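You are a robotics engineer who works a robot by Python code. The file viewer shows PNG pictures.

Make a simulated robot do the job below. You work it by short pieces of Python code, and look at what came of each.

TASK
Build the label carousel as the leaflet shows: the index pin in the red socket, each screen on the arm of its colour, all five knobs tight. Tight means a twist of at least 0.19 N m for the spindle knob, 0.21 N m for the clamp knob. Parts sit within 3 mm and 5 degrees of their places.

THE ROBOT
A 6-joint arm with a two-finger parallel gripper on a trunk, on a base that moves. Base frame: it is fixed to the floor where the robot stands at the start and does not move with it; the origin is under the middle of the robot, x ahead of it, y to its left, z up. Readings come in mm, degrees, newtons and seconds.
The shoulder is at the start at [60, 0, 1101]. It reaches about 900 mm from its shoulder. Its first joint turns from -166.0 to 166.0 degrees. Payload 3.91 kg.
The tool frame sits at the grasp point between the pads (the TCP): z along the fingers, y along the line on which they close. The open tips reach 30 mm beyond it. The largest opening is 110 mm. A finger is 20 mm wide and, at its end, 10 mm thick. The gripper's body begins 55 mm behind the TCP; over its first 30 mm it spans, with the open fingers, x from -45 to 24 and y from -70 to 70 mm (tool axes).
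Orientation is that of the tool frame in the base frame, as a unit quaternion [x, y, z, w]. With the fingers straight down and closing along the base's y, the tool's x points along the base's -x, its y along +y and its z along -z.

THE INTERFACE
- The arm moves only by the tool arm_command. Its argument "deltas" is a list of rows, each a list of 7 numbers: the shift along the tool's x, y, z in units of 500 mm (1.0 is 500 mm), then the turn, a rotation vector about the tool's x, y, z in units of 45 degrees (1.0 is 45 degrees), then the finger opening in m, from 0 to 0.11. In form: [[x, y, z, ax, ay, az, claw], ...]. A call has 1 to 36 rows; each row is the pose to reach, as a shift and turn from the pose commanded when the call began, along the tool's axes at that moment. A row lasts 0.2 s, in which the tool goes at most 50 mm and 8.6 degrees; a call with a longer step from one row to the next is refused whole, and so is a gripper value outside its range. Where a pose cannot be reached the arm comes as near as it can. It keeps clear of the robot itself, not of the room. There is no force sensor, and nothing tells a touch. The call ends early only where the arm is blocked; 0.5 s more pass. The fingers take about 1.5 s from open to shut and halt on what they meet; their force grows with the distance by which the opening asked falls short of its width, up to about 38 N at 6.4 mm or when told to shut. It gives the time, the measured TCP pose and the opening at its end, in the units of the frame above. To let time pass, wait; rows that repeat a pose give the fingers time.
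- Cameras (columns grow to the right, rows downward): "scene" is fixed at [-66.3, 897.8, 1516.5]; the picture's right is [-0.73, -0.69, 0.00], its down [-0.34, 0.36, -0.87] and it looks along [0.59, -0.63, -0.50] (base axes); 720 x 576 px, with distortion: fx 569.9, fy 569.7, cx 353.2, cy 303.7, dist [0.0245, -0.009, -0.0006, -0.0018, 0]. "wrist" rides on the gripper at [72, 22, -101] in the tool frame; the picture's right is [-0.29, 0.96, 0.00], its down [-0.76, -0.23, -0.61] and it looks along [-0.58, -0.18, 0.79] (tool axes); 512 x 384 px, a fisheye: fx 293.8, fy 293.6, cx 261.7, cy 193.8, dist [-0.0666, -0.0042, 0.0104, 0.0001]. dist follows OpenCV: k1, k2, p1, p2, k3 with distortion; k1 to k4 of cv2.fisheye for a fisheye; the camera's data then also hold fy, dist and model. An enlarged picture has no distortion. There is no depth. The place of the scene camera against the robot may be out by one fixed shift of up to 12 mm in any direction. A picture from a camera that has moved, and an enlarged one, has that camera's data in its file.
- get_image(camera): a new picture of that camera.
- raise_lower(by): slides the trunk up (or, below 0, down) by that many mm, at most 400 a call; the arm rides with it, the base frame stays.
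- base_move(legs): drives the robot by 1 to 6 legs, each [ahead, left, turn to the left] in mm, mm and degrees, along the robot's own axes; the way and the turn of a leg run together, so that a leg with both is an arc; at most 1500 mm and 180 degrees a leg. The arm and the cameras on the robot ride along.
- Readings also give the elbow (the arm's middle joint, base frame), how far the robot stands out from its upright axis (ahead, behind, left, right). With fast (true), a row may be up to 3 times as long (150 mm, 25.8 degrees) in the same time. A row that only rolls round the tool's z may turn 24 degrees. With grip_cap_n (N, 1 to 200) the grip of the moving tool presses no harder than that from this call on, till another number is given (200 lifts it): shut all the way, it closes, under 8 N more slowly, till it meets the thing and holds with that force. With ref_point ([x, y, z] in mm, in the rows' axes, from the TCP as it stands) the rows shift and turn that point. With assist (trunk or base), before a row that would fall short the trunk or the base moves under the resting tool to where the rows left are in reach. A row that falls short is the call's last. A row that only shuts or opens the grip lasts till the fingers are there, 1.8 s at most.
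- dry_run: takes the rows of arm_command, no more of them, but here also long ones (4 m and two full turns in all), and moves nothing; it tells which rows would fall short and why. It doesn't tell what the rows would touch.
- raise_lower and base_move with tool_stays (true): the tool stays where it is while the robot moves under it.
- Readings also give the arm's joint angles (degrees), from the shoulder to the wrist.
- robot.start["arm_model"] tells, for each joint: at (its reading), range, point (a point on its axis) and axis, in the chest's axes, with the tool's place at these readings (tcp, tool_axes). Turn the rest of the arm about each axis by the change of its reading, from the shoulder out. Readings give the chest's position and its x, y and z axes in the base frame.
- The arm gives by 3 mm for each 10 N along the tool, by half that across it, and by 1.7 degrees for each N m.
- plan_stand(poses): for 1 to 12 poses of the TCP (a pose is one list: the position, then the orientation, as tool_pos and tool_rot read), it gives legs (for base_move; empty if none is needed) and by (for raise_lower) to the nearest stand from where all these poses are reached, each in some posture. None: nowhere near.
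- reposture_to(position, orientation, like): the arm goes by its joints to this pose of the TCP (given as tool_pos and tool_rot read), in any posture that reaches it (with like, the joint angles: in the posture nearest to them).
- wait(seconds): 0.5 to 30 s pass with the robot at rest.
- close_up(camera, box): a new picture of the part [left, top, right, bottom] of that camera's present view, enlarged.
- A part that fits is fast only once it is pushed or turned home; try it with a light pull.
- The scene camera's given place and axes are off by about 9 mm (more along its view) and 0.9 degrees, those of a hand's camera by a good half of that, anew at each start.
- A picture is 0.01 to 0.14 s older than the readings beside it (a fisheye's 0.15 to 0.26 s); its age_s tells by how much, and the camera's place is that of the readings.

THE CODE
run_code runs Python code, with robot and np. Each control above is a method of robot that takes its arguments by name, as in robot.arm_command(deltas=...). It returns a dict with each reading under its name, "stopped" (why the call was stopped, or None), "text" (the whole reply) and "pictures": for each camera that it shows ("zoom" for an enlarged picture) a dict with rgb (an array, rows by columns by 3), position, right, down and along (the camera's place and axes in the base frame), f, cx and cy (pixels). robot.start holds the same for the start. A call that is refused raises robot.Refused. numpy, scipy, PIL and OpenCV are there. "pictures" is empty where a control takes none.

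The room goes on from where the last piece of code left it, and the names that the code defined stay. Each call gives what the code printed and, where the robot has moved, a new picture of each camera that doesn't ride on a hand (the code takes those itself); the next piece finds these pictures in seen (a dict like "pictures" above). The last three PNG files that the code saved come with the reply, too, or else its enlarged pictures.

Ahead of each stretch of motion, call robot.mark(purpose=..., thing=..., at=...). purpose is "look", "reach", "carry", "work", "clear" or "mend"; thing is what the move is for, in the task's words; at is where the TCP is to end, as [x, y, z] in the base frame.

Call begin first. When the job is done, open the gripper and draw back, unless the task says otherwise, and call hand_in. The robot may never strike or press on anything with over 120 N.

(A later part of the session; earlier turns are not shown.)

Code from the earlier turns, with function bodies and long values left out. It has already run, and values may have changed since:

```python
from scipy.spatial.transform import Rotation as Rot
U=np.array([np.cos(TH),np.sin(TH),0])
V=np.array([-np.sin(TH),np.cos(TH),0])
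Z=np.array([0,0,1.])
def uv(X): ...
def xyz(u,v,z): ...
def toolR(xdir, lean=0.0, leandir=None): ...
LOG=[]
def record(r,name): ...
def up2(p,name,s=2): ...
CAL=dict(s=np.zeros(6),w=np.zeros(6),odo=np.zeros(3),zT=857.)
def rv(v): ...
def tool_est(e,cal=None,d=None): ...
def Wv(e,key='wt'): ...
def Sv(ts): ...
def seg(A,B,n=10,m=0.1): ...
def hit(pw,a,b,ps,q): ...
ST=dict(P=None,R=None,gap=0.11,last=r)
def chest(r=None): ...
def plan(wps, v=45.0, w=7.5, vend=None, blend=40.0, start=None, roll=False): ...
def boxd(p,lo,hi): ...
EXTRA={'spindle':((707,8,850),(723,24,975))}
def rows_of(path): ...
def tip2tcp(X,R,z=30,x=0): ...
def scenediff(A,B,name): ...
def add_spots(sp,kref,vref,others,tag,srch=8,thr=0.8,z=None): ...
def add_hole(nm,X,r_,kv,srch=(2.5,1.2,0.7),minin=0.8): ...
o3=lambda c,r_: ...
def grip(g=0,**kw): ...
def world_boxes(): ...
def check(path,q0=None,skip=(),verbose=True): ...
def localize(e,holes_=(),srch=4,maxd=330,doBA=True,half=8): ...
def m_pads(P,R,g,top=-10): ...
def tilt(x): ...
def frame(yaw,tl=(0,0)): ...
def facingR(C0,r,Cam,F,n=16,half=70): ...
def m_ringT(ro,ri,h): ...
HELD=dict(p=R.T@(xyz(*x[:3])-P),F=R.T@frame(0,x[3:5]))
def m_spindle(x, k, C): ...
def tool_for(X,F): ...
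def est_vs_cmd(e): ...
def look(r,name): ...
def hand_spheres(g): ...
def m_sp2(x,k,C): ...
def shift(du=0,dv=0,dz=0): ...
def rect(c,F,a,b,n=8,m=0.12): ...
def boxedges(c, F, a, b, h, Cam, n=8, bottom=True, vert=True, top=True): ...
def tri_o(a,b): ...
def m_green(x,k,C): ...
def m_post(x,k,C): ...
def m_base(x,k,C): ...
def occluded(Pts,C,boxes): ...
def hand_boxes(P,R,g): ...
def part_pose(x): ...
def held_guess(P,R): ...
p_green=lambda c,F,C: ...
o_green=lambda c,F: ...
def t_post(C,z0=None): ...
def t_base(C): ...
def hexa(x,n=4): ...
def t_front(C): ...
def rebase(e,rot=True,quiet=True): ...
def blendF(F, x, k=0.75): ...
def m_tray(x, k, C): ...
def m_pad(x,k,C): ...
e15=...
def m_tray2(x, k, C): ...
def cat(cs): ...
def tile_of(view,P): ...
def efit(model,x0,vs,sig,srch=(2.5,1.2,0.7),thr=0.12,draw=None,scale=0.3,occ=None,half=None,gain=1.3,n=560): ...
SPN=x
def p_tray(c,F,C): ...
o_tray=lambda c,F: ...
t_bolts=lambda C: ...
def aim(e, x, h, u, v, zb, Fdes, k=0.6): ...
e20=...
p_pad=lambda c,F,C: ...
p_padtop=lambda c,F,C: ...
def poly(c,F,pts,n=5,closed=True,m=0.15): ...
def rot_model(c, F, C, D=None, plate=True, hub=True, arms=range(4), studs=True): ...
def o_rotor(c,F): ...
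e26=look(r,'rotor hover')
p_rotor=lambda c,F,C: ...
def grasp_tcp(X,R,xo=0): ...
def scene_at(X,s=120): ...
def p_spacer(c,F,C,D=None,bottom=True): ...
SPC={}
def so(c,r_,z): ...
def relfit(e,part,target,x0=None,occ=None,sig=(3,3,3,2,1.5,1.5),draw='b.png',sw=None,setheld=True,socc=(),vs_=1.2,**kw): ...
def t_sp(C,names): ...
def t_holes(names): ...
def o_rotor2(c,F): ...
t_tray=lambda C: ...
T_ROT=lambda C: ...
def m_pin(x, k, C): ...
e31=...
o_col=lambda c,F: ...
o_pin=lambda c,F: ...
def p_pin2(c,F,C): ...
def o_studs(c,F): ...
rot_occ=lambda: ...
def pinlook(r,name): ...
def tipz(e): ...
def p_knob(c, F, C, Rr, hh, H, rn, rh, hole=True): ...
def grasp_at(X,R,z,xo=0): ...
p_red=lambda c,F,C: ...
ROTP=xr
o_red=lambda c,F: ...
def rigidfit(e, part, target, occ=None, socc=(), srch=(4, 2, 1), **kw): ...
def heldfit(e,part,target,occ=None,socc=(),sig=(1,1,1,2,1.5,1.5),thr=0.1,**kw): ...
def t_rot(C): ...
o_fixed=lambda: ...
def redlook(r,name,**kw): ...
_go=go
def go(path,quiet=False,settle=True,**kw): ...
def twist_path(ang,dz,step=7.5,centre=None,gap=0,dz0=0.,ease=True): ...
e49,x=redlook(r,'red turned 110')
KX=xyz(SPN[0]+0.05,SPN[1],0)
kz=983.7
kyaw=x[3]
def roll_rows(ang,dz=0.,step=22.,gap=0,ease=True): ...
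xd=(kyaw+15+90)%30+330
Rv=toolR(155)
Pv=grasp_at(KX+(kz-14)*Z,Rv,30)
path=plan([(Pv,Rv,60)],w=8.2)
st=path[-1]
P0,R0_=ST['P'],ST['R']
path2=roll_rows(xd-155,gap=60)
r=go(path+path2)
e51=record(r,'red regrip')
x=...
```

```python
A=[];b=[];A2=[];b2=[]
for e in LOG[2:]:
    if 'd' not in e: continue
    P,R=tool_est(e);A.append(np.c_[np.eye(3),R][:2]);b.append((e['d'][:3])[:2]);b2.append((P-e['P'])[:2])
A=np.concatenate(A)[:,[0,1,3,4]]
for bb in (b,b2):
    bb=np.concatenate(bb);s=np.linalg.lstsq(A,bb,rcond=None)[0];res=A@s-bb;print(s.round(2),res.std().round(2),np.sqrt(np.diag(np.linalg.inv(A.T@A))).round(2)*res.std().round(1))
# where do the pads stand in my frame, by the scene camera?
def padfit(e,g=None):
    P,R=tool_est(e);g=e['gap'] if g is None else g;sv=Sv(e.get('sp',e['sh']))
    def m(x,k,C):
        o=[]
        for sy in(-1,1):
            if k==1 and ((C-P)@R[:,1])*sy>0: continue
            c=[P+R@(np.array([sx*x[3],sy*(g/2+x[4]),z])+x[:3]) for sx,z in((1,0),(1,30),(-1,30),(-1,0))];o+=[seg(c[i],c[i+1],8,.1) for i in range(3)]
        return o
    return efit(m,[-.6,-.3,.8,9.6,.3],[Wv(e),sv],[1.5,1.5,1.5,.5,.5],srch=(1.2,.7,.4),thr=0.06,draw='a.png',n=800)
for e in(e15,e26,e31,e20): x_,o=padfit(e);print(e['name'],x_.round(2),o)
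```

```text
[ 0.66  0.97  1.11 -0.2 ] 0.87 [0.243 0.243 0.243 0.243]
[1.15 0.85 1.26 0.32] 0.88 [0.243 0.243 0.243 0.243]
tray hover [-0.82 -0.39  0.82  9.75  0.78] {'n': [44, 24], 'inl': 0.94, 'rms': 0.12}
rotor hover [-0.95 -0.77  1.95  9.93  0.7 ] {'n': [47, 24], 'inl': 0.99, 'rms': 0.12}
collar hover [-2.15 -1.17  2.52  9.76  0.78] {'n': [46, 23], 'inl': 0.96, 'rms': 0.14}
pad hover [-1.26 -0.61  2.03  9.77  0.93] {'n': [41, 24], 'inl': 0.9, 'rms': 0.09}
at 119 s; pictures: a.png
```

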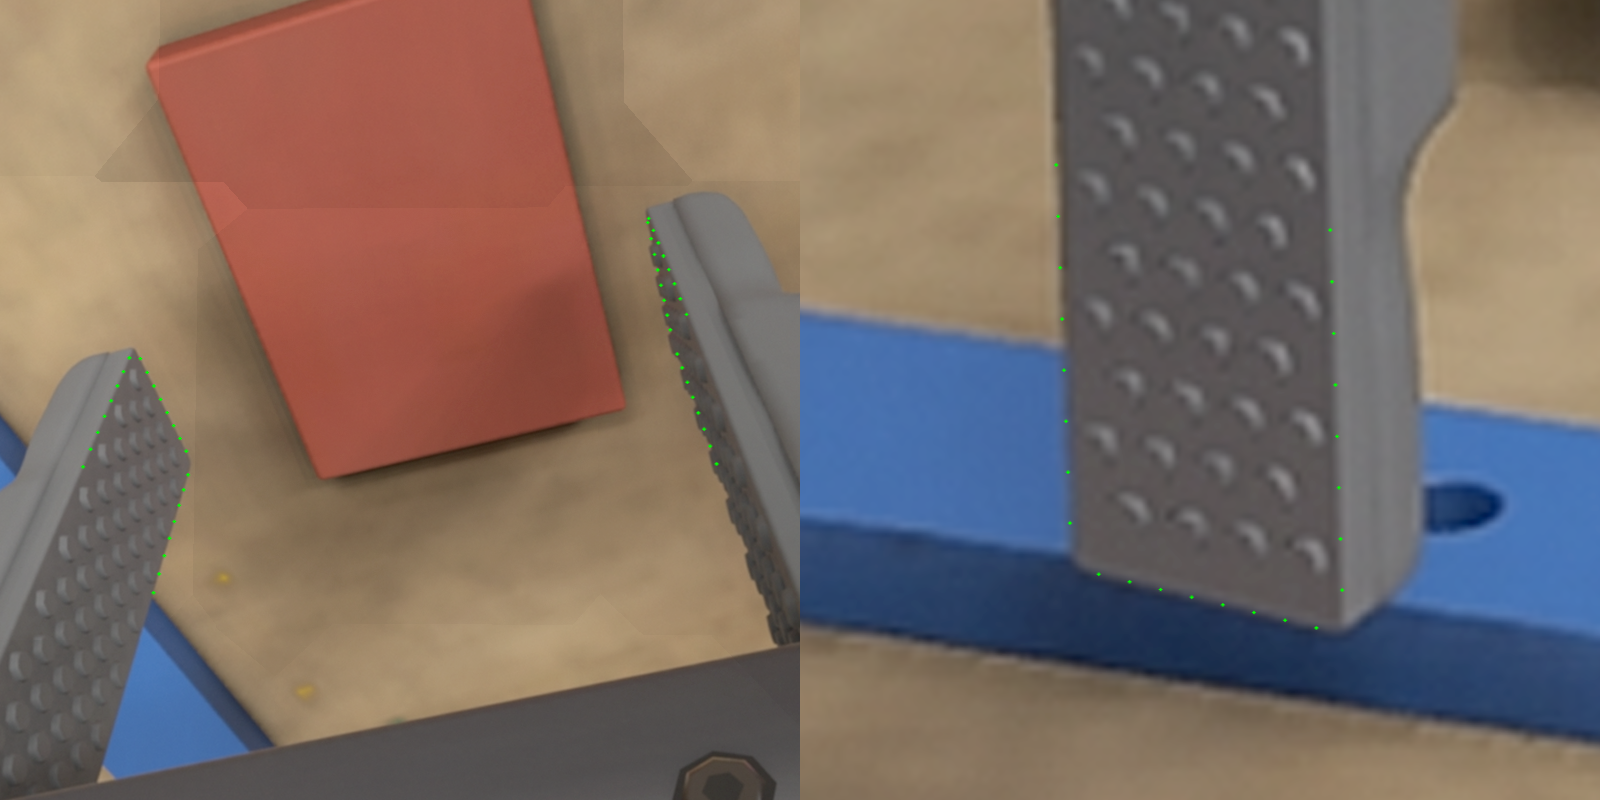

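```python
bfix=np.array([-1.15,-0.55,1.6])
for e in LOG:
    P,R=tool_est(e);e['d']=e.get('d',np.zeros(6))+np.r_[R@bfix,0,0,0]
CAL['w']=CAL['w']-np.r_[bfix,0,0,0]
def grasp_at(X,R,z,xo=0): return np.array(X,float)-R@np.array([xo,0,z])
def grasp_tcp(X,R,xo=0): return grasp_at(X,R,30,xo)
kz=x[2];kyaw=x[3];KX=xyz(716.35,15.6,0);rebase(e51)
xd=(kyaw+15+90)%30+330;Rv=toolR(xd);Pv=grasp_at(KX+(kz-14)*Z,Rv,30);print(xd,uv(Pv-ST['P']))
r=go([(Pv,Rv,52),(Pv,Rv,0)],settle=False,grip_cap_n=12)
HELD.update(p=np.array([0,0,16.]),F=Rv.T@frame(kyaw))
try: r=go(roll_rows(-270,-3.0))
except robot.Refused as ex: print('refused',ex)
else:
    e52,x=redlook(r,'red turn 2',sig=(1,1,3,10,1,1));print('tool yaw err',np.degrees(Rot.from_matrix(tool_est(e52)[1]@ST['R'].T).as_rotvec()).round(2))
```

```text
337.77628139870393 [-2.4 -0.8  0.3]
t 120.7 uvz [ 716.2   14.4 1000.2] gap 46.0 q [-16.4, 22.7, 0.0, 83.5, 0.0, 73.6, -140.2] stop None
  read-cmd [-0.2 -1.2  0.5] [ 0.12 -0.11  0.16]
t 124.0 uvz [715.1  15.8 999. ] gap 46.0 q [-16.5, 22.9, 0.0, 83.7, -0.1, 73.3, 130.5] stop None
  read-cmd [-1.2  0.2  2.3] [ 0.08 -0.24 -0.47]
rigid [715.97  15.94 982.72  22.6   -0.03  -0.11] [ 1.24  0.84 -0.45  0.04  0.08  0.28] {'n': [103, 52], 'inl': 0.72, 'rms': 0.19}
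part [716.1   15.97 982.72  22.18   0.37   0.18] view shift [ 0.07  0.04 -0.36  0.01  0.03  0.25] {'n': [183, 52], 'inl': 0.86, 'rms': 0.14} in tool [ 0.02  0.07 15.65] est-cmd [-0.3  0.4  1.7]
bottom [716.   16.1 960.7]
tool yaw err [ 0.02 -0.08  0.08]
at 124 s; pictures: scene, b.png
```

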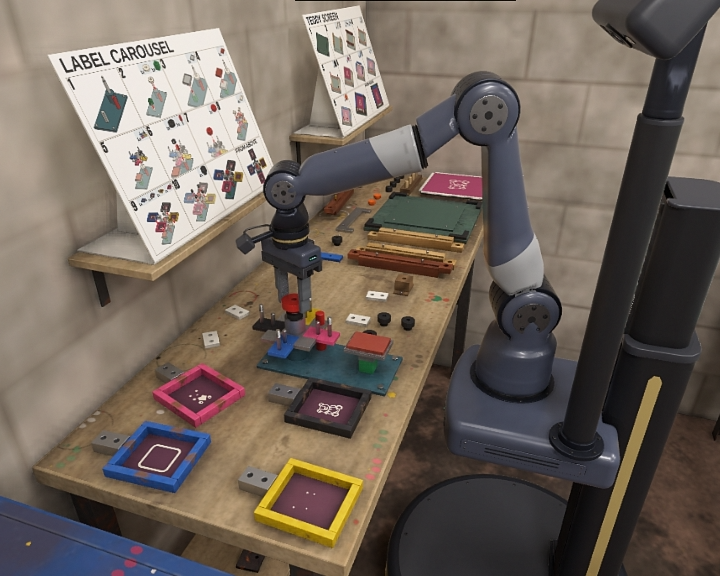

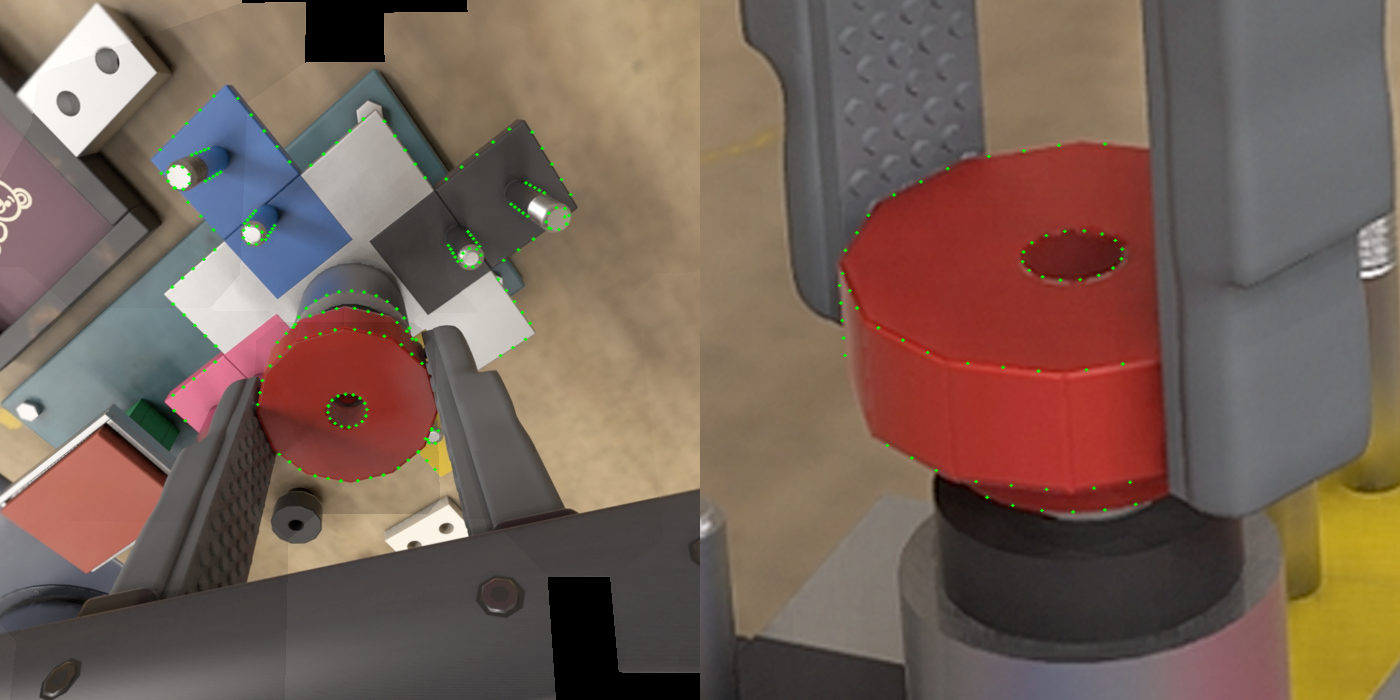

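```python
def rotfit(e):
    xr,o=efit(lambda x,k,C:rot_model(*part_pose(x),C,hub=False),ROTP,[Sv(e['sp'])],[.2,.2,.2,2,.2,.2],occ=o_fixed()+hand_boxes(*tool_est(e),e['gap']),srch=(1.5,.7));return xr,o
xr,o=rotfit(e52);print('rotor',xr.round(2),o)
def stroke(ang,pitch,opening,dz_open=0.,back=None,cap=12,dxy=(0,0)):
    back=-ang if back is None else back
    P1=shift(dxy[0],dxy[1],dz_open);_go([(P1,ST['R'],opening)],quiet=True)
    _go(roll_rows(back,gap=opening),quiet=True);_go([(ST['P'],ST['R'],0)],quiet=True,grip_cap_n=cap);g0=ST['last']['finger_gap']
    r=go(roll_rows(ang,pitch*ang/360));print('gap at grip',g0);return r
def wrap30(a): return (a+15)%30-15
def redmeasure(r,name):
    global ROTP
    e=record(r,name);e['sp']=scene_at(xyz(716,15,950));xr,o=rotfit(e);ROTP[3]=xr[3]
    P,R=tool_est(e);xd=np.degrees(np.arctan2(R[:,0]@V,R[:,0]@U));HELD.update(p=np.array([0,0,16.]),F=R.T@frame(xd-105))
    x=heldfit(e,p_red,t_rot,occ=o_red,socc=o_fixed(),sig=(.5,.5,2,10,.5,.5));P,R=tool_est(e);xd=np.degrees(np.arctan2(R[:,0]@V,R[:,0]@U))
    print('   rotor yaw %.2f  knob top %.2f  knob-vs-hand %.1f  hand yaw err %.2f'%(xr[3],x[2],wrap30(x[3]-(xd-105)),np.degrees(Rot.from_matrix(R@ST['R'].T).as_rotvec())[2]));return e,x
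dz0=1.9
for i in range(3):
    r=stroke(-270,1.5,55,dz_open=dz0);dz0=0
    e,x=redmeasure(r,'red stroke %d'%(i+3))
    if x[2]<977.5+1.3 or r['stopped']: break
```

```text
rotor [716.51  15.66 915.22 -90.03   0.02   0.01] {'n': [170], 'inl': 0.86, 'rms': 0.11}
t 132.1 uvz [714.1  16.8 996.6] gap 45.8 q [-16.4, 23.1, 0.0, 83.7, 0.1, 73.3, 130.1] stop None
  read-cmd [-2.2  1.2 -0.9] [-0.    0.16  0.01]
gap at grip 45.8
rigid [716.18  16.14 981.57 -37.36   0.13  -0.1 ] [ 1.42 -0.27  0.98  0.16 -0.04  0.04] {'n': [95, 50], 'inl': 0.69, 'rms': 0.17}
part [716.1   15.93 981.58 -37.34   0.29   0.19] view shift [ 0.02  0.18 -0.93 -0.04  0.03  0.22] {'n': [184, 54], 'inl': 0.88, 'rms': 0.14} in tool [-0.38  0.06 15.06] est-cmd [-0.1  0.6 -0.8]
   rotor yaw -90.03  knob top 981.58  knob-vs-hand -0.2  hand yaw err 0.08
t 140.4 uvz [715.  15. 997.] gap 46.3 q [-16.5, 23.0, 0.0, 83.9, -0.1, 72.9, 130.2] stop None
  read-cmd [-1.3 -0.6  0.7] [ 0.   -0.32 -0.07]
gap at grip 46.3
rigid [716.03  15.76 980.28 -37.23   0.05   0.09] [ 1.56  0.99  1.17  0.01  0.1  -0.07] {'n': [112, 51], 'inl': 0.75, 'rms': 0.17}
part [716.08  15.96 980.46 -37.78   0.37   0.12] view shift [-0.07  0.07 -0.53 -0.04  0.02  0.04] {'n': [190, 52], 'inl': 0.88, 'rms': 0.13} in tool [ 0.17  0.07 15.29] est-cmd [-0.4  0.2 -0.6]
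   rotor yaw -90.03  knob top 980.46  knob-vs-hand -0.6  hand yaw err 0.03
t 148.5 uvz [716.2  14.9 994.9] gap 46.0 q [-16.4, 23.1, 0.0, 84.0, 0.0, 72.8, 130.0] stop None
  read-cmd [-0.2 -0.7 -0.3] [ 0.    0.   -0.07]
gap at grip 46.0
rigid [715.99  15.56 979.09 -37.18   0.04   0.07] [ 0.86  2.08 -0.04  0.01  0.08  0.09] {'n': [121, 52], 'inl': 0.79, 'rms': 0.17}
part [716.07  15.96 979.31 -37.42   0.46  -0.1 ] view shift [-0.1  -0.   -0.31  0.01 -0.01  0.04] {'n': [182, 55], 'inl': 0.87, 'rms': 0.14} in tool [ 0.45  0.02 15.47] est-cmd [-0.5 -0.1 -0.4]
   rotor yaw -90.03  knob top 979.31  knob-vs-hand -0.3  hand yaw err 0.08
at 149 s; pictures: scene, b.png
```

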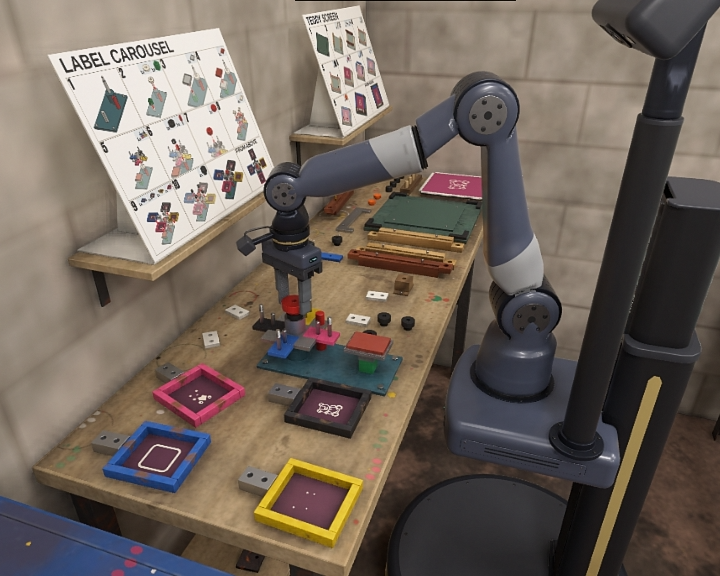

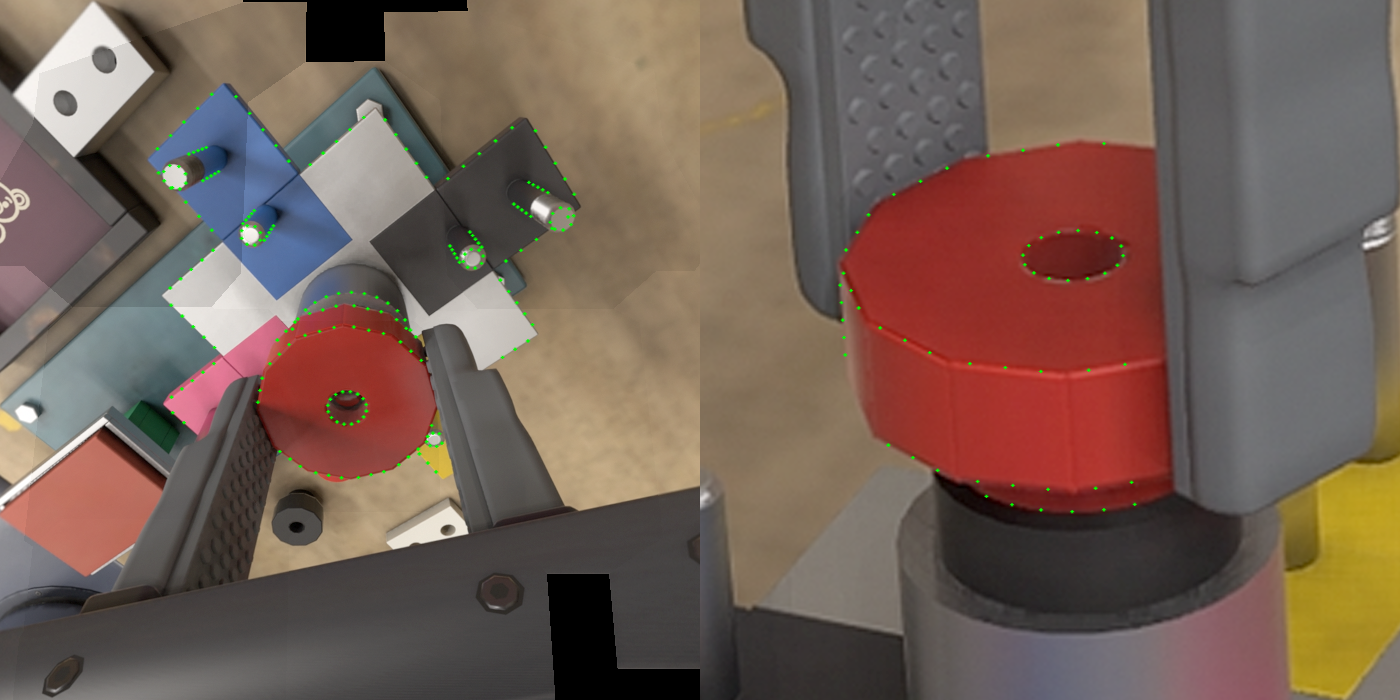

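```python
r=stroke(-270,1.5,55,dz_open=0.5);e,x=redmeasure(r,'red stroke 6')
```

```text
t 157.4 uvz [715.   14.4 994.2] gap 47.4 q [-16.5, 23.1, 0.0, 84.1, 0.0, 72.6, 129.7] stop None
  read-cmd [-1.4 -1.2 -0.4] [ 0.16 -0.16  0.42]
gap at grip 46.2
rigid [716.14  16.38 978.34 -36.96   0.09   0.  ] [-0.32  0.92 -0.98  0.08  0.04 -0.08] {'n': [122, 49], 'inl': 0.78, 'rms': 0.16}
part [716.04  16.12 978.34 -32.06   0.02   0.15] view shift [ 0.01  0.06 -0.36 -0.04  0.02  0.01] {'n': [193, 58], 'inl': 0.89, 'rms': 0.15} in tool [-0.33  0.03 15.64] est-cmd [-0.3  0.8 -0.6]
   rotor yaw -90.03  knob top 978.34  knob-vs-hand 4.9  hand yaw err 0.28
at 157 s; pictures: scene, b.png
```

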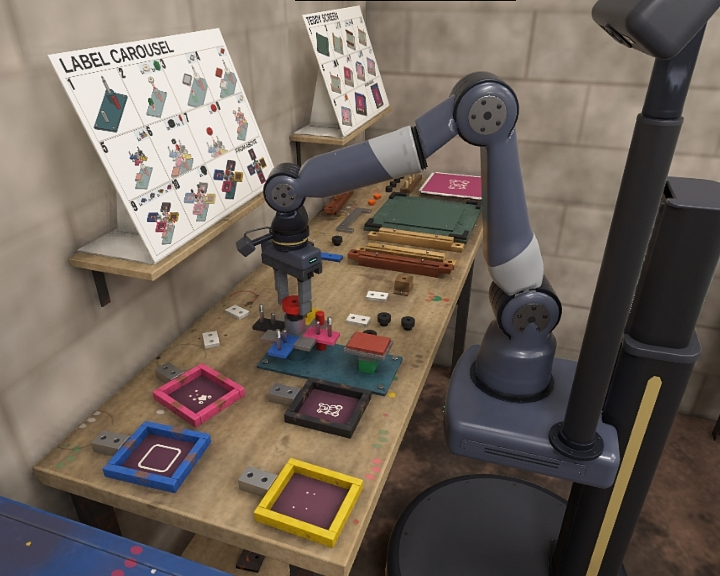

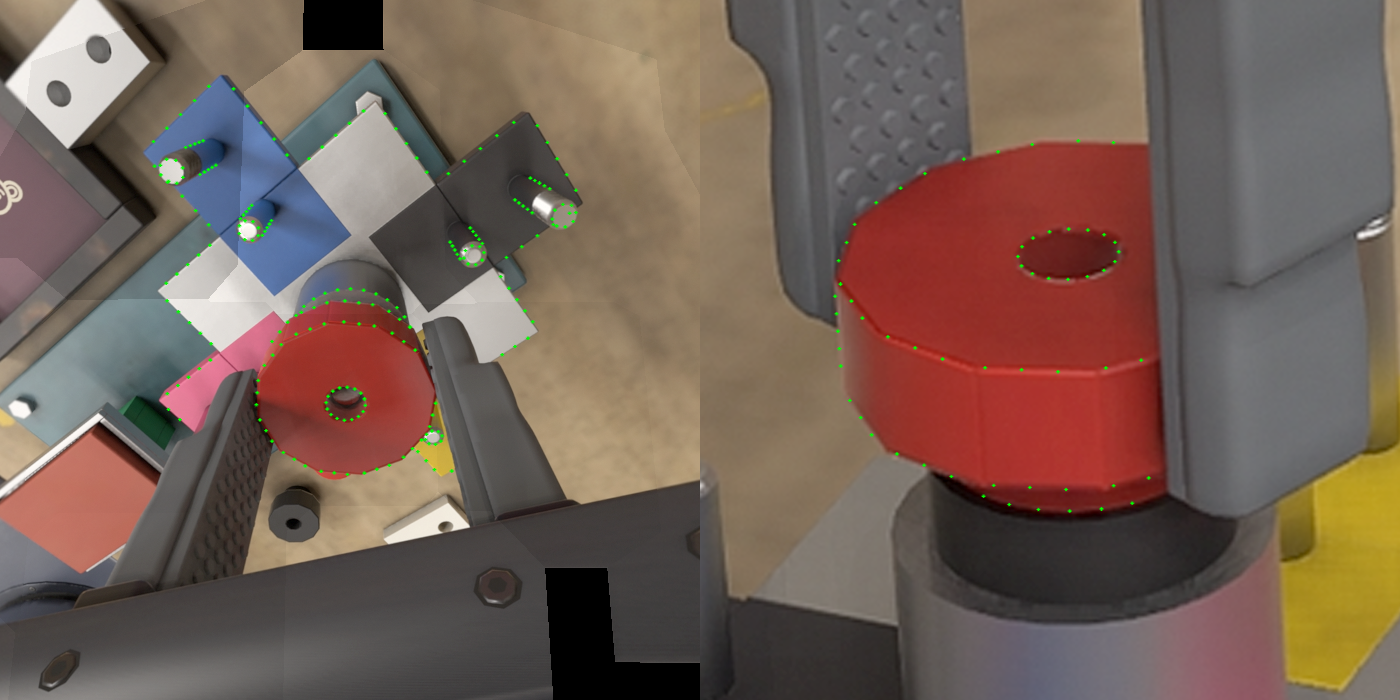

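```python
r=_go([(ST['P'],ST['R'],0)],grip_cap_n=24)
r=go(roll_rows(-12,0,step=4));e,x=redmeasure(r,'red tighten')
```

```text
t 157.9 uvz [715.   14.3 994.2] gap 46.6 q [-16.4, 23.1, 0.0, 84.1, 0.1, 72.6, 129.6] stop None
  read-cmd [-1.4 -1.3 -0.4] [ 0.16 -0.16  0.26]
t 159.2 uvz [715.   14.1 994. ] gap 46.7 q [-16.5, 23.2, 0.0, 84.1, -0.1, 72.7, 141.3] stop None
  read-cmd [-1.4 -1.5 -0.6] [-0.09 -0.07  0.73]
rigid [716.2   16.08 978.15 -48.43   0.04  -0.02] [ 1.87  0.97 -0.09  0.04 -0.   -0.08] {'n': [114, 43], 'inl': 0.79, 'rms': 0.17}
part [716.07  16.03 978.27 -53.13  -0.01  -0.1 ] view shift [-0.05  0.06 -0.3  -0.02 -0.02 -0.  ] {'n': [174, 43], 'inl': 0.85, 'rms': 0.16} in tool [-0.14 -0.02 15.59] est-cmd [-0.2  0.5 -0.7]
   rotor yaw -90.03  knob top 978.27  knob-vs-hand -4.7  hand yaw err 0.79
at 159 s; pictures: scene, b.png
```

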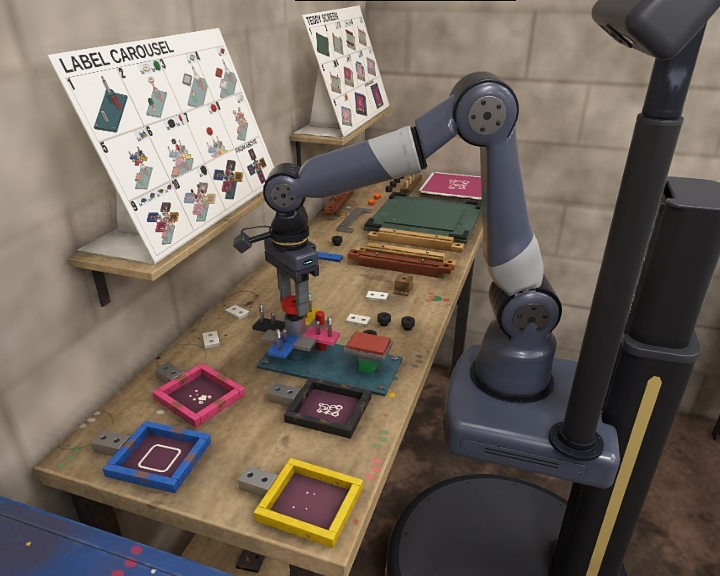

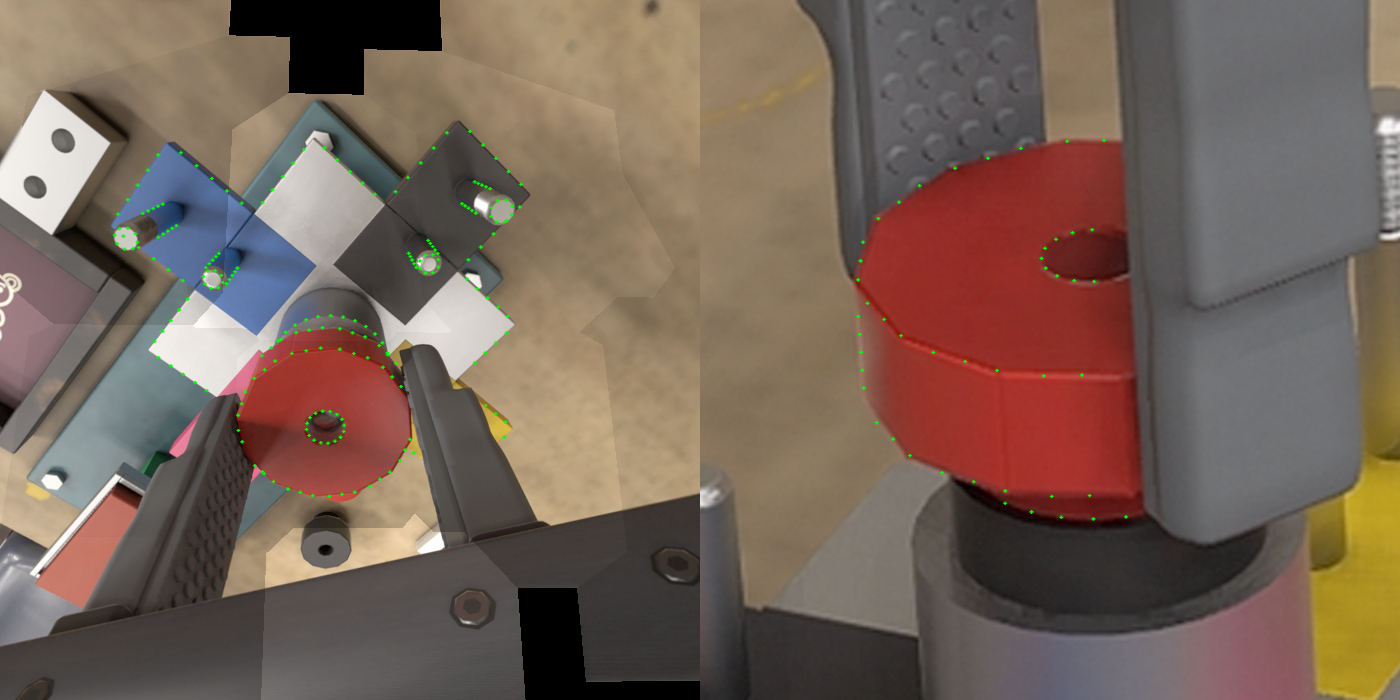

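```python
RC=xyz(ROTP[0],ROTP[1],ROTP[2]);ARM=dict(yellow=-90,black=0,blue=90,pink=180)
def arm_az(n): return ARM[n]+ROTP[3]+90
def arm_pt(n,r_,z): return np.r_[(RC+frame(arm_az(n))[:,0]*r_)[:2],z]
EXTRA.clear()
EXTRA.update(knob=((692,-9,850),(741,40,978)),pin=((671,-30,850),(689,-12,940)),plate=((631,-70,850),(802,101,916)),tray=((528,-14,850),(607,45,921)))
for n in ARM:
    p=uv(arm_pt(n,71.2,0));EXTRA['stud '+n]=((p[0]-4,p[1]-4,850),(p[0]+4,p[1]+4,958))
EXTRA['pinkscreen']=((760,95,840),(940,260,870))
def sp_grasp(c,yaw_cam,lean,ztop,off=0.):
    # off: shift of the grip along the tool's horizontal x
    R=toolR(yaw_cam,lean);xh=frame(yaw_cam)[:,0];s=np.sign(lean)
    lo=np.r_[c[:2],ztop-8+1.7]+xh*(off+(s*4 if lean else 0)*(abs(lean)>15)+(s*9 if 0<abs(lean)<=15 else 0))
    return lo-R@np.array([10*s,0,30]),R
def quick(P,R,g,q0,lift=(0,),back=None,skip=()):
    return check([(P+h*Z+(0 if back is None else back*h),R,g) for h in lift],q0=np.array(q0,float),skip=skip)
for nm,q0 in(('sp3',[-3,45,0,72,-20,40,-130]),('sp4',[-20,54,0,56,-40,66,-88])):
    s=SPC[nm]
    for ln in(-20,-25,-30,-35):
        P,R=sp_grasp(xyz(*s[:3]),s[3],ln,857);print(nm,ln,end=' ');quick(P,R,42,q0,lift=(0,10,20),back=-frame(s[3])[:,0]*0.8)
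for n,xd,ln,q0 in(('pink',0,-25,[-21,5,0,110,0,40,-160]),('blue',270,-30,[-35,30,0,80,-40,70,-40]),('yellow',270,0,[-8,20,0,90,0,70,-80]),('black',180,10,[-15,25,0,80,0,60,15]),('black',180,0,[-15,25,0,80,0,60,15])):
    P,R=sp_grasp(arm_pt(n,59.2,0),xd,ln,923.3);print(n,ln,end=' ');quick(P,R,38,q0,lift=(0,25,50,60),skip=['plate'])
```

```text
sp3 -20 3 rows; bad 0 q end [  -4.   44.   71.  -12.   47. -148.] j5 min 40.0 j6 -149.0 -130.0 dq [ 1.  2.  3.  9.  6. 19.] {'shelf': (-19.1, 'wrist', 2), 'leaflet': (-5.6, 'wrist', 2), 'wall': (22.3, 'cam', 0), 'bracket2': (21.2, 'cam', 0), 'plate': (41.3, 'body', 2), 'stud black': (56.1, 'body', 2)}
sp3 -25 3 rows; bad 0 q end [  -5.   42.   76.  -17.   41. -143.] j5 min 40.0 j6 -143.0 -130.0 dq [ 2.  2.  1.  3.  1. 13.] {'shelf': (-7.1, 'wrist', 2), 'leaflet': (6.5, 'wrist', 2), 'wall': (36.8, 'cam', 0), 'bracket2': (35.7, 'cam', 0), 'plate': (33.2, 'body', 2), 'stud black': (44.5, 'body', 2), 'bench': (65.3, 'body', 0)}
sp3 -30 3 rows; bad 0 q end [  -6.   41.   80.  -24.   35. -136.] j5 min 33.0 j6 -136.0 -130.0 dq [3. 2. 5. 4. 7. 6.] {'shelf': (9.6, 'wrist', 2), 'leaflet': (22.4, 'wrist', 2), 'wall': (49.8, 'finger', 0), 'bracket2': (50.7, 'cam', 0), 'plate': (25.1, 'body', 2), 'stud black': (33.4, 'body', 2), 'bench': (59.4, 'body', 0)}
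sp3 -35 3 rows; bad 0 q end [  -7.   40.   84.  -34.   29. -126.] j5 min 28.0 j6 -130.0 -125.0 dq [ 3.  2.  9. 15. 12.  5.] {'shelf': (27.0, 'wrist', 2), 'leaflet': (39.5, 'wrist', 2), 'wall': (50.8, 'finger', 0), 'knob': (44.6, 'flange', 2), 'plate': (17.0, 'body', 2), 'stud black': (23.2, 'body', 2), 'bench': (53.1, 'body', 0)}
sp4 -20 3 rows; bad 0 q end [ -20.   53.   54.  -21.   68. -100.] j5 min 66.0 j6 -101.0 -88.0 dq [ 2.  1.  2. 19.  1. 13.] {'shelf': (-21.1, 'forearm', 2), 'leaflet': (-9.8, 'forearm', 2), 'wall': (23.1, 'body', 0), 'plate': (15.3, 'body', 0), 'stud black': (23.3, 'body', 1), 'pinkscreen': (35.8, 'finger', 2), 'knob': (56.8, 'body', 2)}
sp4 -25 3 rows; bad 0 q end [-22.  53.  56. -26.  66. -96.] j5 min 64.0 j6 -96.0 -88.0 dq [ 1.  1.  0. 13.  2.  8.] {'shelf': (-15.0, 'wrist', 2), 'leaflet': (-2.0, 'wrist', 2), 'wall': (28.3, 'body', 0), 'knob': (53.0, 'body', 2), 'plate': (9.2, 'body', 0), 'stud black': (23.4, 'body', 0), 'pinkscreen': (34.5, 'finger', 2), 'bench': (65.3, 'body', 0)}
sp4 -30 3 rows; bad 0 q end [-23.  53.  58. -32.  65. -91.] j5 min 63.0 j6 -91.0 -88.0 dq [2. 1. 2. 7. 3. 3.] {'shelf': (-7.2, 'wrist', 2), 'leaflet': (5.8, 'wrist', 2), 'wall': (33.3, 'body', 0), 'knob': (51.1, 'body', 2), 'plate': (3.9, 'body', 0), 'stud black': (23.3, 'body', 1), 'pinkscreen': (33.1, 'finger', 2), 'bench': (59.4, 'body', 0)}
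sp4 -35 3 rows; bad 0 q end [-25.  53.  60. -38.  65. -86.] j5 min 63.0 j6 -88.0 -86.0 dq [3. 1. 4. 1. 3. 2.] {'shelf': (2.5, 'wrist', 2), 'leaflet': (16.1, 'wrist', 2), 'wall': (38.3, 'body', 0), 'knob': (50.5, 'body', 2), 'plate': (-2.0, 'body', 1), 'stud black': (23.3, 'body', 0), 'pinkscreen': (31.6, 'finger', 2), 'bench': (53.1, 'body', 0), 'stud blue': (58.5, 'body', 2)}
pink -25 4 rows; bad 0 q end [ -26.    2.  109.  -15.   47. -144.] j5 min 35.0 j6 -160.0 -139.0 dq [ 5.  3.  5. 19.  5. 21.] {'knob': (21.7, 'finger', 2), 'pin': (1.6, 'finger', 0), 'tray': (37.9, 'finger', 0), 'stud yellow': (58.8, 'finger', 0), 'stud blue': (58.9, 'finger', 0), 'stud pink': (14.5, 'finger', 0)}
blue -30 4 rows; bad 0 q end [-35.  36.  68. -24.  95. -52.] j5 min 70.0 j6 -52.0 -40.0 dq [ 0. 10.  8. 16. 17.  8.] {'knob': (22.8, 'finger', 2), 'stud black': (59.6, 'finger', 0), 'stud blue': (14.5, 'finger', 0), 'stud pink': (59.6, 'finger', 0), 'pinkscreen': (54.5, 'finger', 0), 'shelf': (43.7, 'body', 3), 'leaflet': (52.6, 'body', 3)}
yellow 0 4 rows; bad 0 q end [ -9.  21.  85.   0.  74. -80.] j5 min 64.0 j6 -80.0 -80.0 dq [1. 5. 2. 0. 6. 0.] {'knob': (22.2, 'finger', 1), 'pin': (1.3, 'finger', 0), 'stud yellow': (14.7, 'finger', 0), 'stud black': (46.3, 'body', 0), 'stud pink': (46.3, 'body', 0), 'shelf': (43.0, 'body', 3), 'leaflet': (50.9, 'body', 3)}
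black 10 4 rows; bad 0 q end [-16.  25.  79.  -3.  66.  18.] j5 min 57.0 j6 15.0 19.0 dq [1. 4. 4. 3. 4. 4.] {'shelf': (30.9, 'body', 3), 'leaflet': (38.0, 'body', 3), 'knob': (12.8, 'finger', 0), 'stud yellow': (46.4, 'body', 0), 'stud black': (14.7, 'finger', 1), 'stud blue': (46.3, 'body', 0)}
black 0 4 rows; bad 0 q end [-14.  31.  70.   0.  79.  16.] j5 min 60.0 j6 15.0 16.0 dq [ 1. 10.  4.  0. 10.  1.] {'shelf': (8.3, 'flange', 1), 'leaflet': (13.3, 'flange', 3), 'knob': (22.3, 'finger', 1), 'stud yellow': (56.3, 'body', 0), 'stud black': (14.7, 'finger', 1), 'stud blue': (56.3, 'body', 0), 'leaflet hi': (53.5, 'wrist', 3)}
at 159 s; pictures: none, as the robot has not moved
```

```python
EXTRA.pop('plate');EXTRA.update(sq=((666,-35,850),(767,66,916)),armU=((631,-3,850),(802,34,916)),armV=((698,-70,850),(735,101,916)))
s=SPC['sp4']
for ln in(-38,-41):
    P,R=sp_grasp(xyz(*s[:3]),s[3],ln,857)
    for h in(0,10,20,40): print(ln,h,end=' ');quick(P,R,42,[-25,54,0,60,-40,66,-88],lift=(h,),back=-frame(s[3])[:,0]*1.2)
s=SPC['sp3'];P,R=sp_grasp(xyz(*s[:3]),s[3],-33,857)
for h in(0,10,20,40,60): print(h,end=' ');quick(P,R,42,[-6,41,0,80,-30,35,-130],lift=(h,),back=-frame(s[3])[:,0]*1.0)
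robot.mark(purpose='clear',thing='spindle knob',at=shift(0,0,30).round(1).tolist())
r=go([(ST['P'],ST['R'],60)],quiet=True,settle=False,grip_cap_n=200)
s=SPC['sp2'];Pg,Rg=sp_grasp(xyz(*s[:3]),180+s[3],0,857,off=6)
path=plan([(shift(0,0,30),None,60,20),(Pg+xyz(15,45,115),toolR(150),46),(Pg+22*Z,Rg,46,28)],blend=15,w=8);c=check(path,skip=['knob'])
print([uv(p[0]-30*Z).tolist() for p in path])
if c['bad']==0 and c['min']>10:
    robot.mark(purpose='reach',thing='white spacer',at=Pg.round(1).tolist())
    r=go(path);e=look(r,'sp2 hover')
    p_sp=lambda c,F,C:p_spacer(c,F,C,dict(a=24,b=14.95,h=7.6,s=12.02,r=4.48))
    x=relfit(e,p_sp,lambda C:t_holes(['k1','k3'])+t_sp(C,['sp1']),x0=[*s,0,0],sig=(1,1,.2,1,.05,.05),setheld=False,srch=(3,1.5,.7),draw='c.png')
```

```text
-38 0 1 rows; bad 0 q end [-24.  55.  60. -43.  63. -83.] j5 min 63.0 j6 -88.0 -83.0 dq [1. 1. 0. 3. 3. 5.] {'shelf': (28.6, 'wrist', 0), 'leaflet': (41.8, 'wrist', 0), 'wall': (41.2, 'body', 0), 'knob': (51.5, 'body', 0), 'stud black': (23.9, 'body', 0), 'pinkscreen': (28.4, 'body', 0), 'sq': (26.2, 'body', 0), 'armU': (7.9, 'body', 0), 'armV': (54.6, 'body', 0), 'bench': (49.1, 'body', 0)}
-38 10 1 rows; bad 0 q end [-26.  54.  61. -42.  64. -82.] j5 min 64.0 j6 -88.0 -82.0 dq [1. 0. 1. 2. 2. 6.] {'shelf': (19.2, 'wrist', 0), 'leaflet': (32.9, 'wrist', 0), 'wall': (48.6, 'body', 0), 'knob': (50.5, 'body', 0), 'stud black': (23.6, 'body', 0), 'stud blue': (57.8, 'body', 0), 'pinkscreen': (29.0, 'finger', 0), 'sq': (23.7, 'body', 0), 'armU': (13.6, 'body', 0), 'armV': (52.3, 'body', 0), 'bench': (59.1, 'body', 0)}
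-38 20 1 rows; bad 0 q end [-27.  53.  61. -42.  65. -82.] j5 min 65.0 j6 -88.0 -82.0 dq [2. 1. 1. 2. 1. 6.] {'shelf': (11.2, 'wrist', 0), 'leaflet': (25.1, 'wrist', 0), 'wall': (56.1, 'body', 0), 'knob': (50.5, 'body', 0), 'stud black': (23.8, 'body', 0), 'stud blue': (50.2, 'body', 0), 'pinkscreen': (25.5, 'finger', 0), 'sq': (20.9, 'body', 0), 'armU': (23.9, 'body', 0), 'armV': (49.7, 'body', 0), 'bench': (69.1, 'body', 0)}
-38 40 1 rows; bad 0 q end [-29.  51.  61. -41.  68. -82.] j5 min 66.0 j6 -88.0 -82.0 dq [4. 3. 1. 1. 2. 6.] {'shelf': (2.4, 'wrist', 0), 'leaflet': (15.1, 'wrist', 0), 'knob': (50.9, 'body', 0), 'stud black': (34.3, 'body', 0), 'stud blue': (42.0, 'body', 0), 'pinkscreen': (26.6, 'finger', 0), 'sq': (30.8, 'body', 0), 'armU': (42.6, 'finger', 0), 'armV': (45.7, 'body', 0)}
-41 0 1 rows; bad 0 q end [-25.  55.  61. -46.  63. -80.] j5 min 63.0 j6 -88.0 -80.0 dq [0. 1. 1. 6. 3. 8.] {'shelf': (35.9, 'wrist', 0), 'leaflet': (49.4, 'wrist', 0), 'wall': (44.1, 'body', 0), 'knob': (50.9, 'body', 0), 'stud black': (23.5, 'body', 0), 'pinkscreen': (24.2, 'body', 0), 'sq': (21.4, 'body', 0), 'armU': (8.9, 'body', 0), 'armV': (50.3, 'body', 0), 'bench': (44.9, 'body', 0)}
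-41 10 1 rows; bad 0 q end [-27.  54.  62. -46.  64. -79.] j5 min 64.0 j6 -88.0 -79.0 dq [2. 0. 2. 6. 2. 9.] {'shelf': (27.2, 'wrist', 0), 'leaflet': (41.0, 'wrist', 0), 'wall': (51.5, 'body', 0), 'knob': (50.7, 'body', 0), 'stud black': (24.0, 'body', 0), 'stud blue': (54.9, 'body', 0), 'pinkscreen': (27.2, 'finger', 0), 'sq': (19.7, 'body', 0), 'armU': (11.7, 'body', 0), 'armV': (47.2, 'body', 0), 'bench': (54.9, 'body', 0)}
-41 20 1 rows; bad 0 q end [-28.  53.  62. -45.  66. -79.] j5 min 66.0 j6 -88.0 -79.0 dq [3. 1. 2. 5. 0. 9.] {'shelf': (19.8, 'wrist', 0), 'leaflet': (33.7, 'wrist', 0), 'wall': (58.9, 'body', 0), 'knob': (50.5, 'body', 0), 'stud black': (23.3, 'body', 0), 'stud blue': (47.5, 'body', 0), 'pinkscreen': (24.6, 'finger', 0), 'sq': (18.2, 'body', 0), 'armU': (23.0, 'body', 0), 'armV': (45.4, 'body', 0), 'bench': (64.9, 'body', 0)}
-41 40 1 rows; bad 0 q end [-30.  51.  62. -44.  69. -79.] j5 min 66.0 j6 -88.0 -79.0 dq [5. 3. 2. 4. 3. 9.] {'shelf': (11.5, 'wrist', 0), 'leaflet': (24.3, 'wrist', 0), 'knob': (50.6, 'body', 0), 'stud black': (35.5, 'body', 0), 'stud blue': (38.8, 'body', 0), 'pinkscreen': (26.5, 'finger', 0), 'sq': (28.4, 'body', 0), 'armU': (42.4, 'finger', 0), 'armV': (41.9, 'body', 0)}
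0 1 rows; bad 0 q end [  -6.   44.   80.  -30.   30. -130.] j5 min 30.0 j6 -130.0 -130.0 dq [0. 3. 0. 0. 5. 0.] {'shelf': (26.6, 'wrist', 0), 'leaflet': (40.5, 'wrist', 0), 'wall': (50.4, 'finger', 0), 'bracket2': (59.8, 'cam', 0), 'knob': (54.7, 'wrist', 0), 'stud black': (42.0, 'body', 0), 'sq': (57.3, 'body', 0), 'armU': (40.6, 'body', 0), 'bench': (55.7, 'body', 0)}
10 1 rows; bad 0 q end [  -7.   42.   82.  -30.   30. -130.] j5 min 30.0 j6 -130.0 -130.0 dq [1. 1. 2. 0. 5. 0.] {'shelf': (23.2, 'wrist', 0), 'leaflet': (36.6, 'wrist', 0), 'wall': (59.8, 'finger', 0), 'knob': (50.5, 'flange', 0), 'stud black': (32.0, 'body', 0), 'sq': (54.6, 'body', 0), 'armU': (37.5, 'body', 0), 'bench': (65.7, 'body', 0)}
20 1 rows; bad 0 q end [  -7.   40.   83.  -30.   31. -129.] j5 min 31.0 j6 -130.0 -129.0 dq [1. 1. 3. 0. 4. 1.] {'shelf': (22.8, 'wrist', 0), 'leaflet': (35.1, 'wrist', 0), 'knob': (48.0, 'flange', 0), 'stud black': (23.3, 'body', 0), 'sq': (51.3, 'body', 0), 'armU': (34.9, 'body', 0)}
40 1 rows; bad 0 q end [  -8.   35.   86.  -30.   33. -129.] j5 min 33.0 j6 -130.0 -129.0 dq [2. 6. 6. 0. 2. 1.] {'shelf': (22.4, 'cam', 0), 'leaflet': (35.4, 'cam', 0), 'knob': (44.1, 'body', 0), 'stud yellow': (52.2, 'body', 0), 'stud black': (16.1, 'body', 0), 'sq': (46.3, 'body', 0), 'armU': (34.5, 'body', 0)}
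60 1 rows; bad 0 q end [ -10.   31.   89.  -29.   34. -129.] j5 min 34.0 j6 -130.0 -129.0 dq [ 4. 10.  9.  1.  1.  1.] {'shelf': (2.4, 'cam', 0), 'leaflet': (15.4, 'cam', 0), 'knob': (34.6, 'body', 0), 'stud yellow': (46.4, 'body', 0), 'stud black': (11.4, 'body', 0), 'sq': (52.5, 'body', 0), 'armU': (49.0, 'body', 0)}
19 rows; bad 0 q end [  7.  18. 109.   0.  53.  -6.] j5 min 53.0 j6 -6.0 142.0 dq [ 2.  2.  3.  0.  5. 10.] {'shelf': (19.8, 'cam', 0), 'leaflet': (25.3, 'cam', 0), 'pin': (38.6, 'finger', 10), 'stud yellow': (18.4, 'finger', 9), 'stud black': (36.0, 'finger', 0), 'stud blue': (46.5, 'finger', 0), 'stud pink': (35.7, 'finger', 0), 'sq': (54.4, 'finger', 0), 'armU': (54.4, 'finger', 0), 'armV': (43.4, 'finger', 15)}
[[716.4, 15.6, 970.9], [716.0, 14.9, 987.0], [712.8, 8.7, 992.9], [707.7, -1.2, 990.5], [702.6, -11.2, 988.2], [697.5, -21.1, 985.8], [692.4, -31.1, 983.4], [687.3, -41.0, 981.0], [682.2, -51.0, 978.6], [677.0, -60.9, 976.2], [671.9, -70.9, 973.8], [666.8, -80.8, 971.4], [661.7, -90.8, 969.0], [656.6, -100.8, 966.4], [652.2, -111.8, 951.1], [648.3, -123.5, 926.9], [644.4, -135.3, 902.6], [640.8, -145.9, 880.6], [639.6, -149.7, 872.7]]
t 164.2 uvz [ 638.6 -149.8  901.7] gap 46.3 q [7.3, 18.0, 0.0, 109.6, 0.2, 52.3, -6.1] stop None
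  read-cmd [-0.9 -0.  -1. ] [ 0.25 -0.07  0.24]
part [ 645.49 -149.83  856.87   -0.14   -0.     -0.  ] view shift [ 0.89 -0.15 -1.48 -0.01 -0.   -0.  ] {'n': [135, 45], 'inl': 0.93, 'rms': 0.12} in tool [-5.94  0.62 44.95] est-cmd [-0.  -0.8 -0.9]
at 164 s; pictures: scene, a.png, b.png, c.png
```

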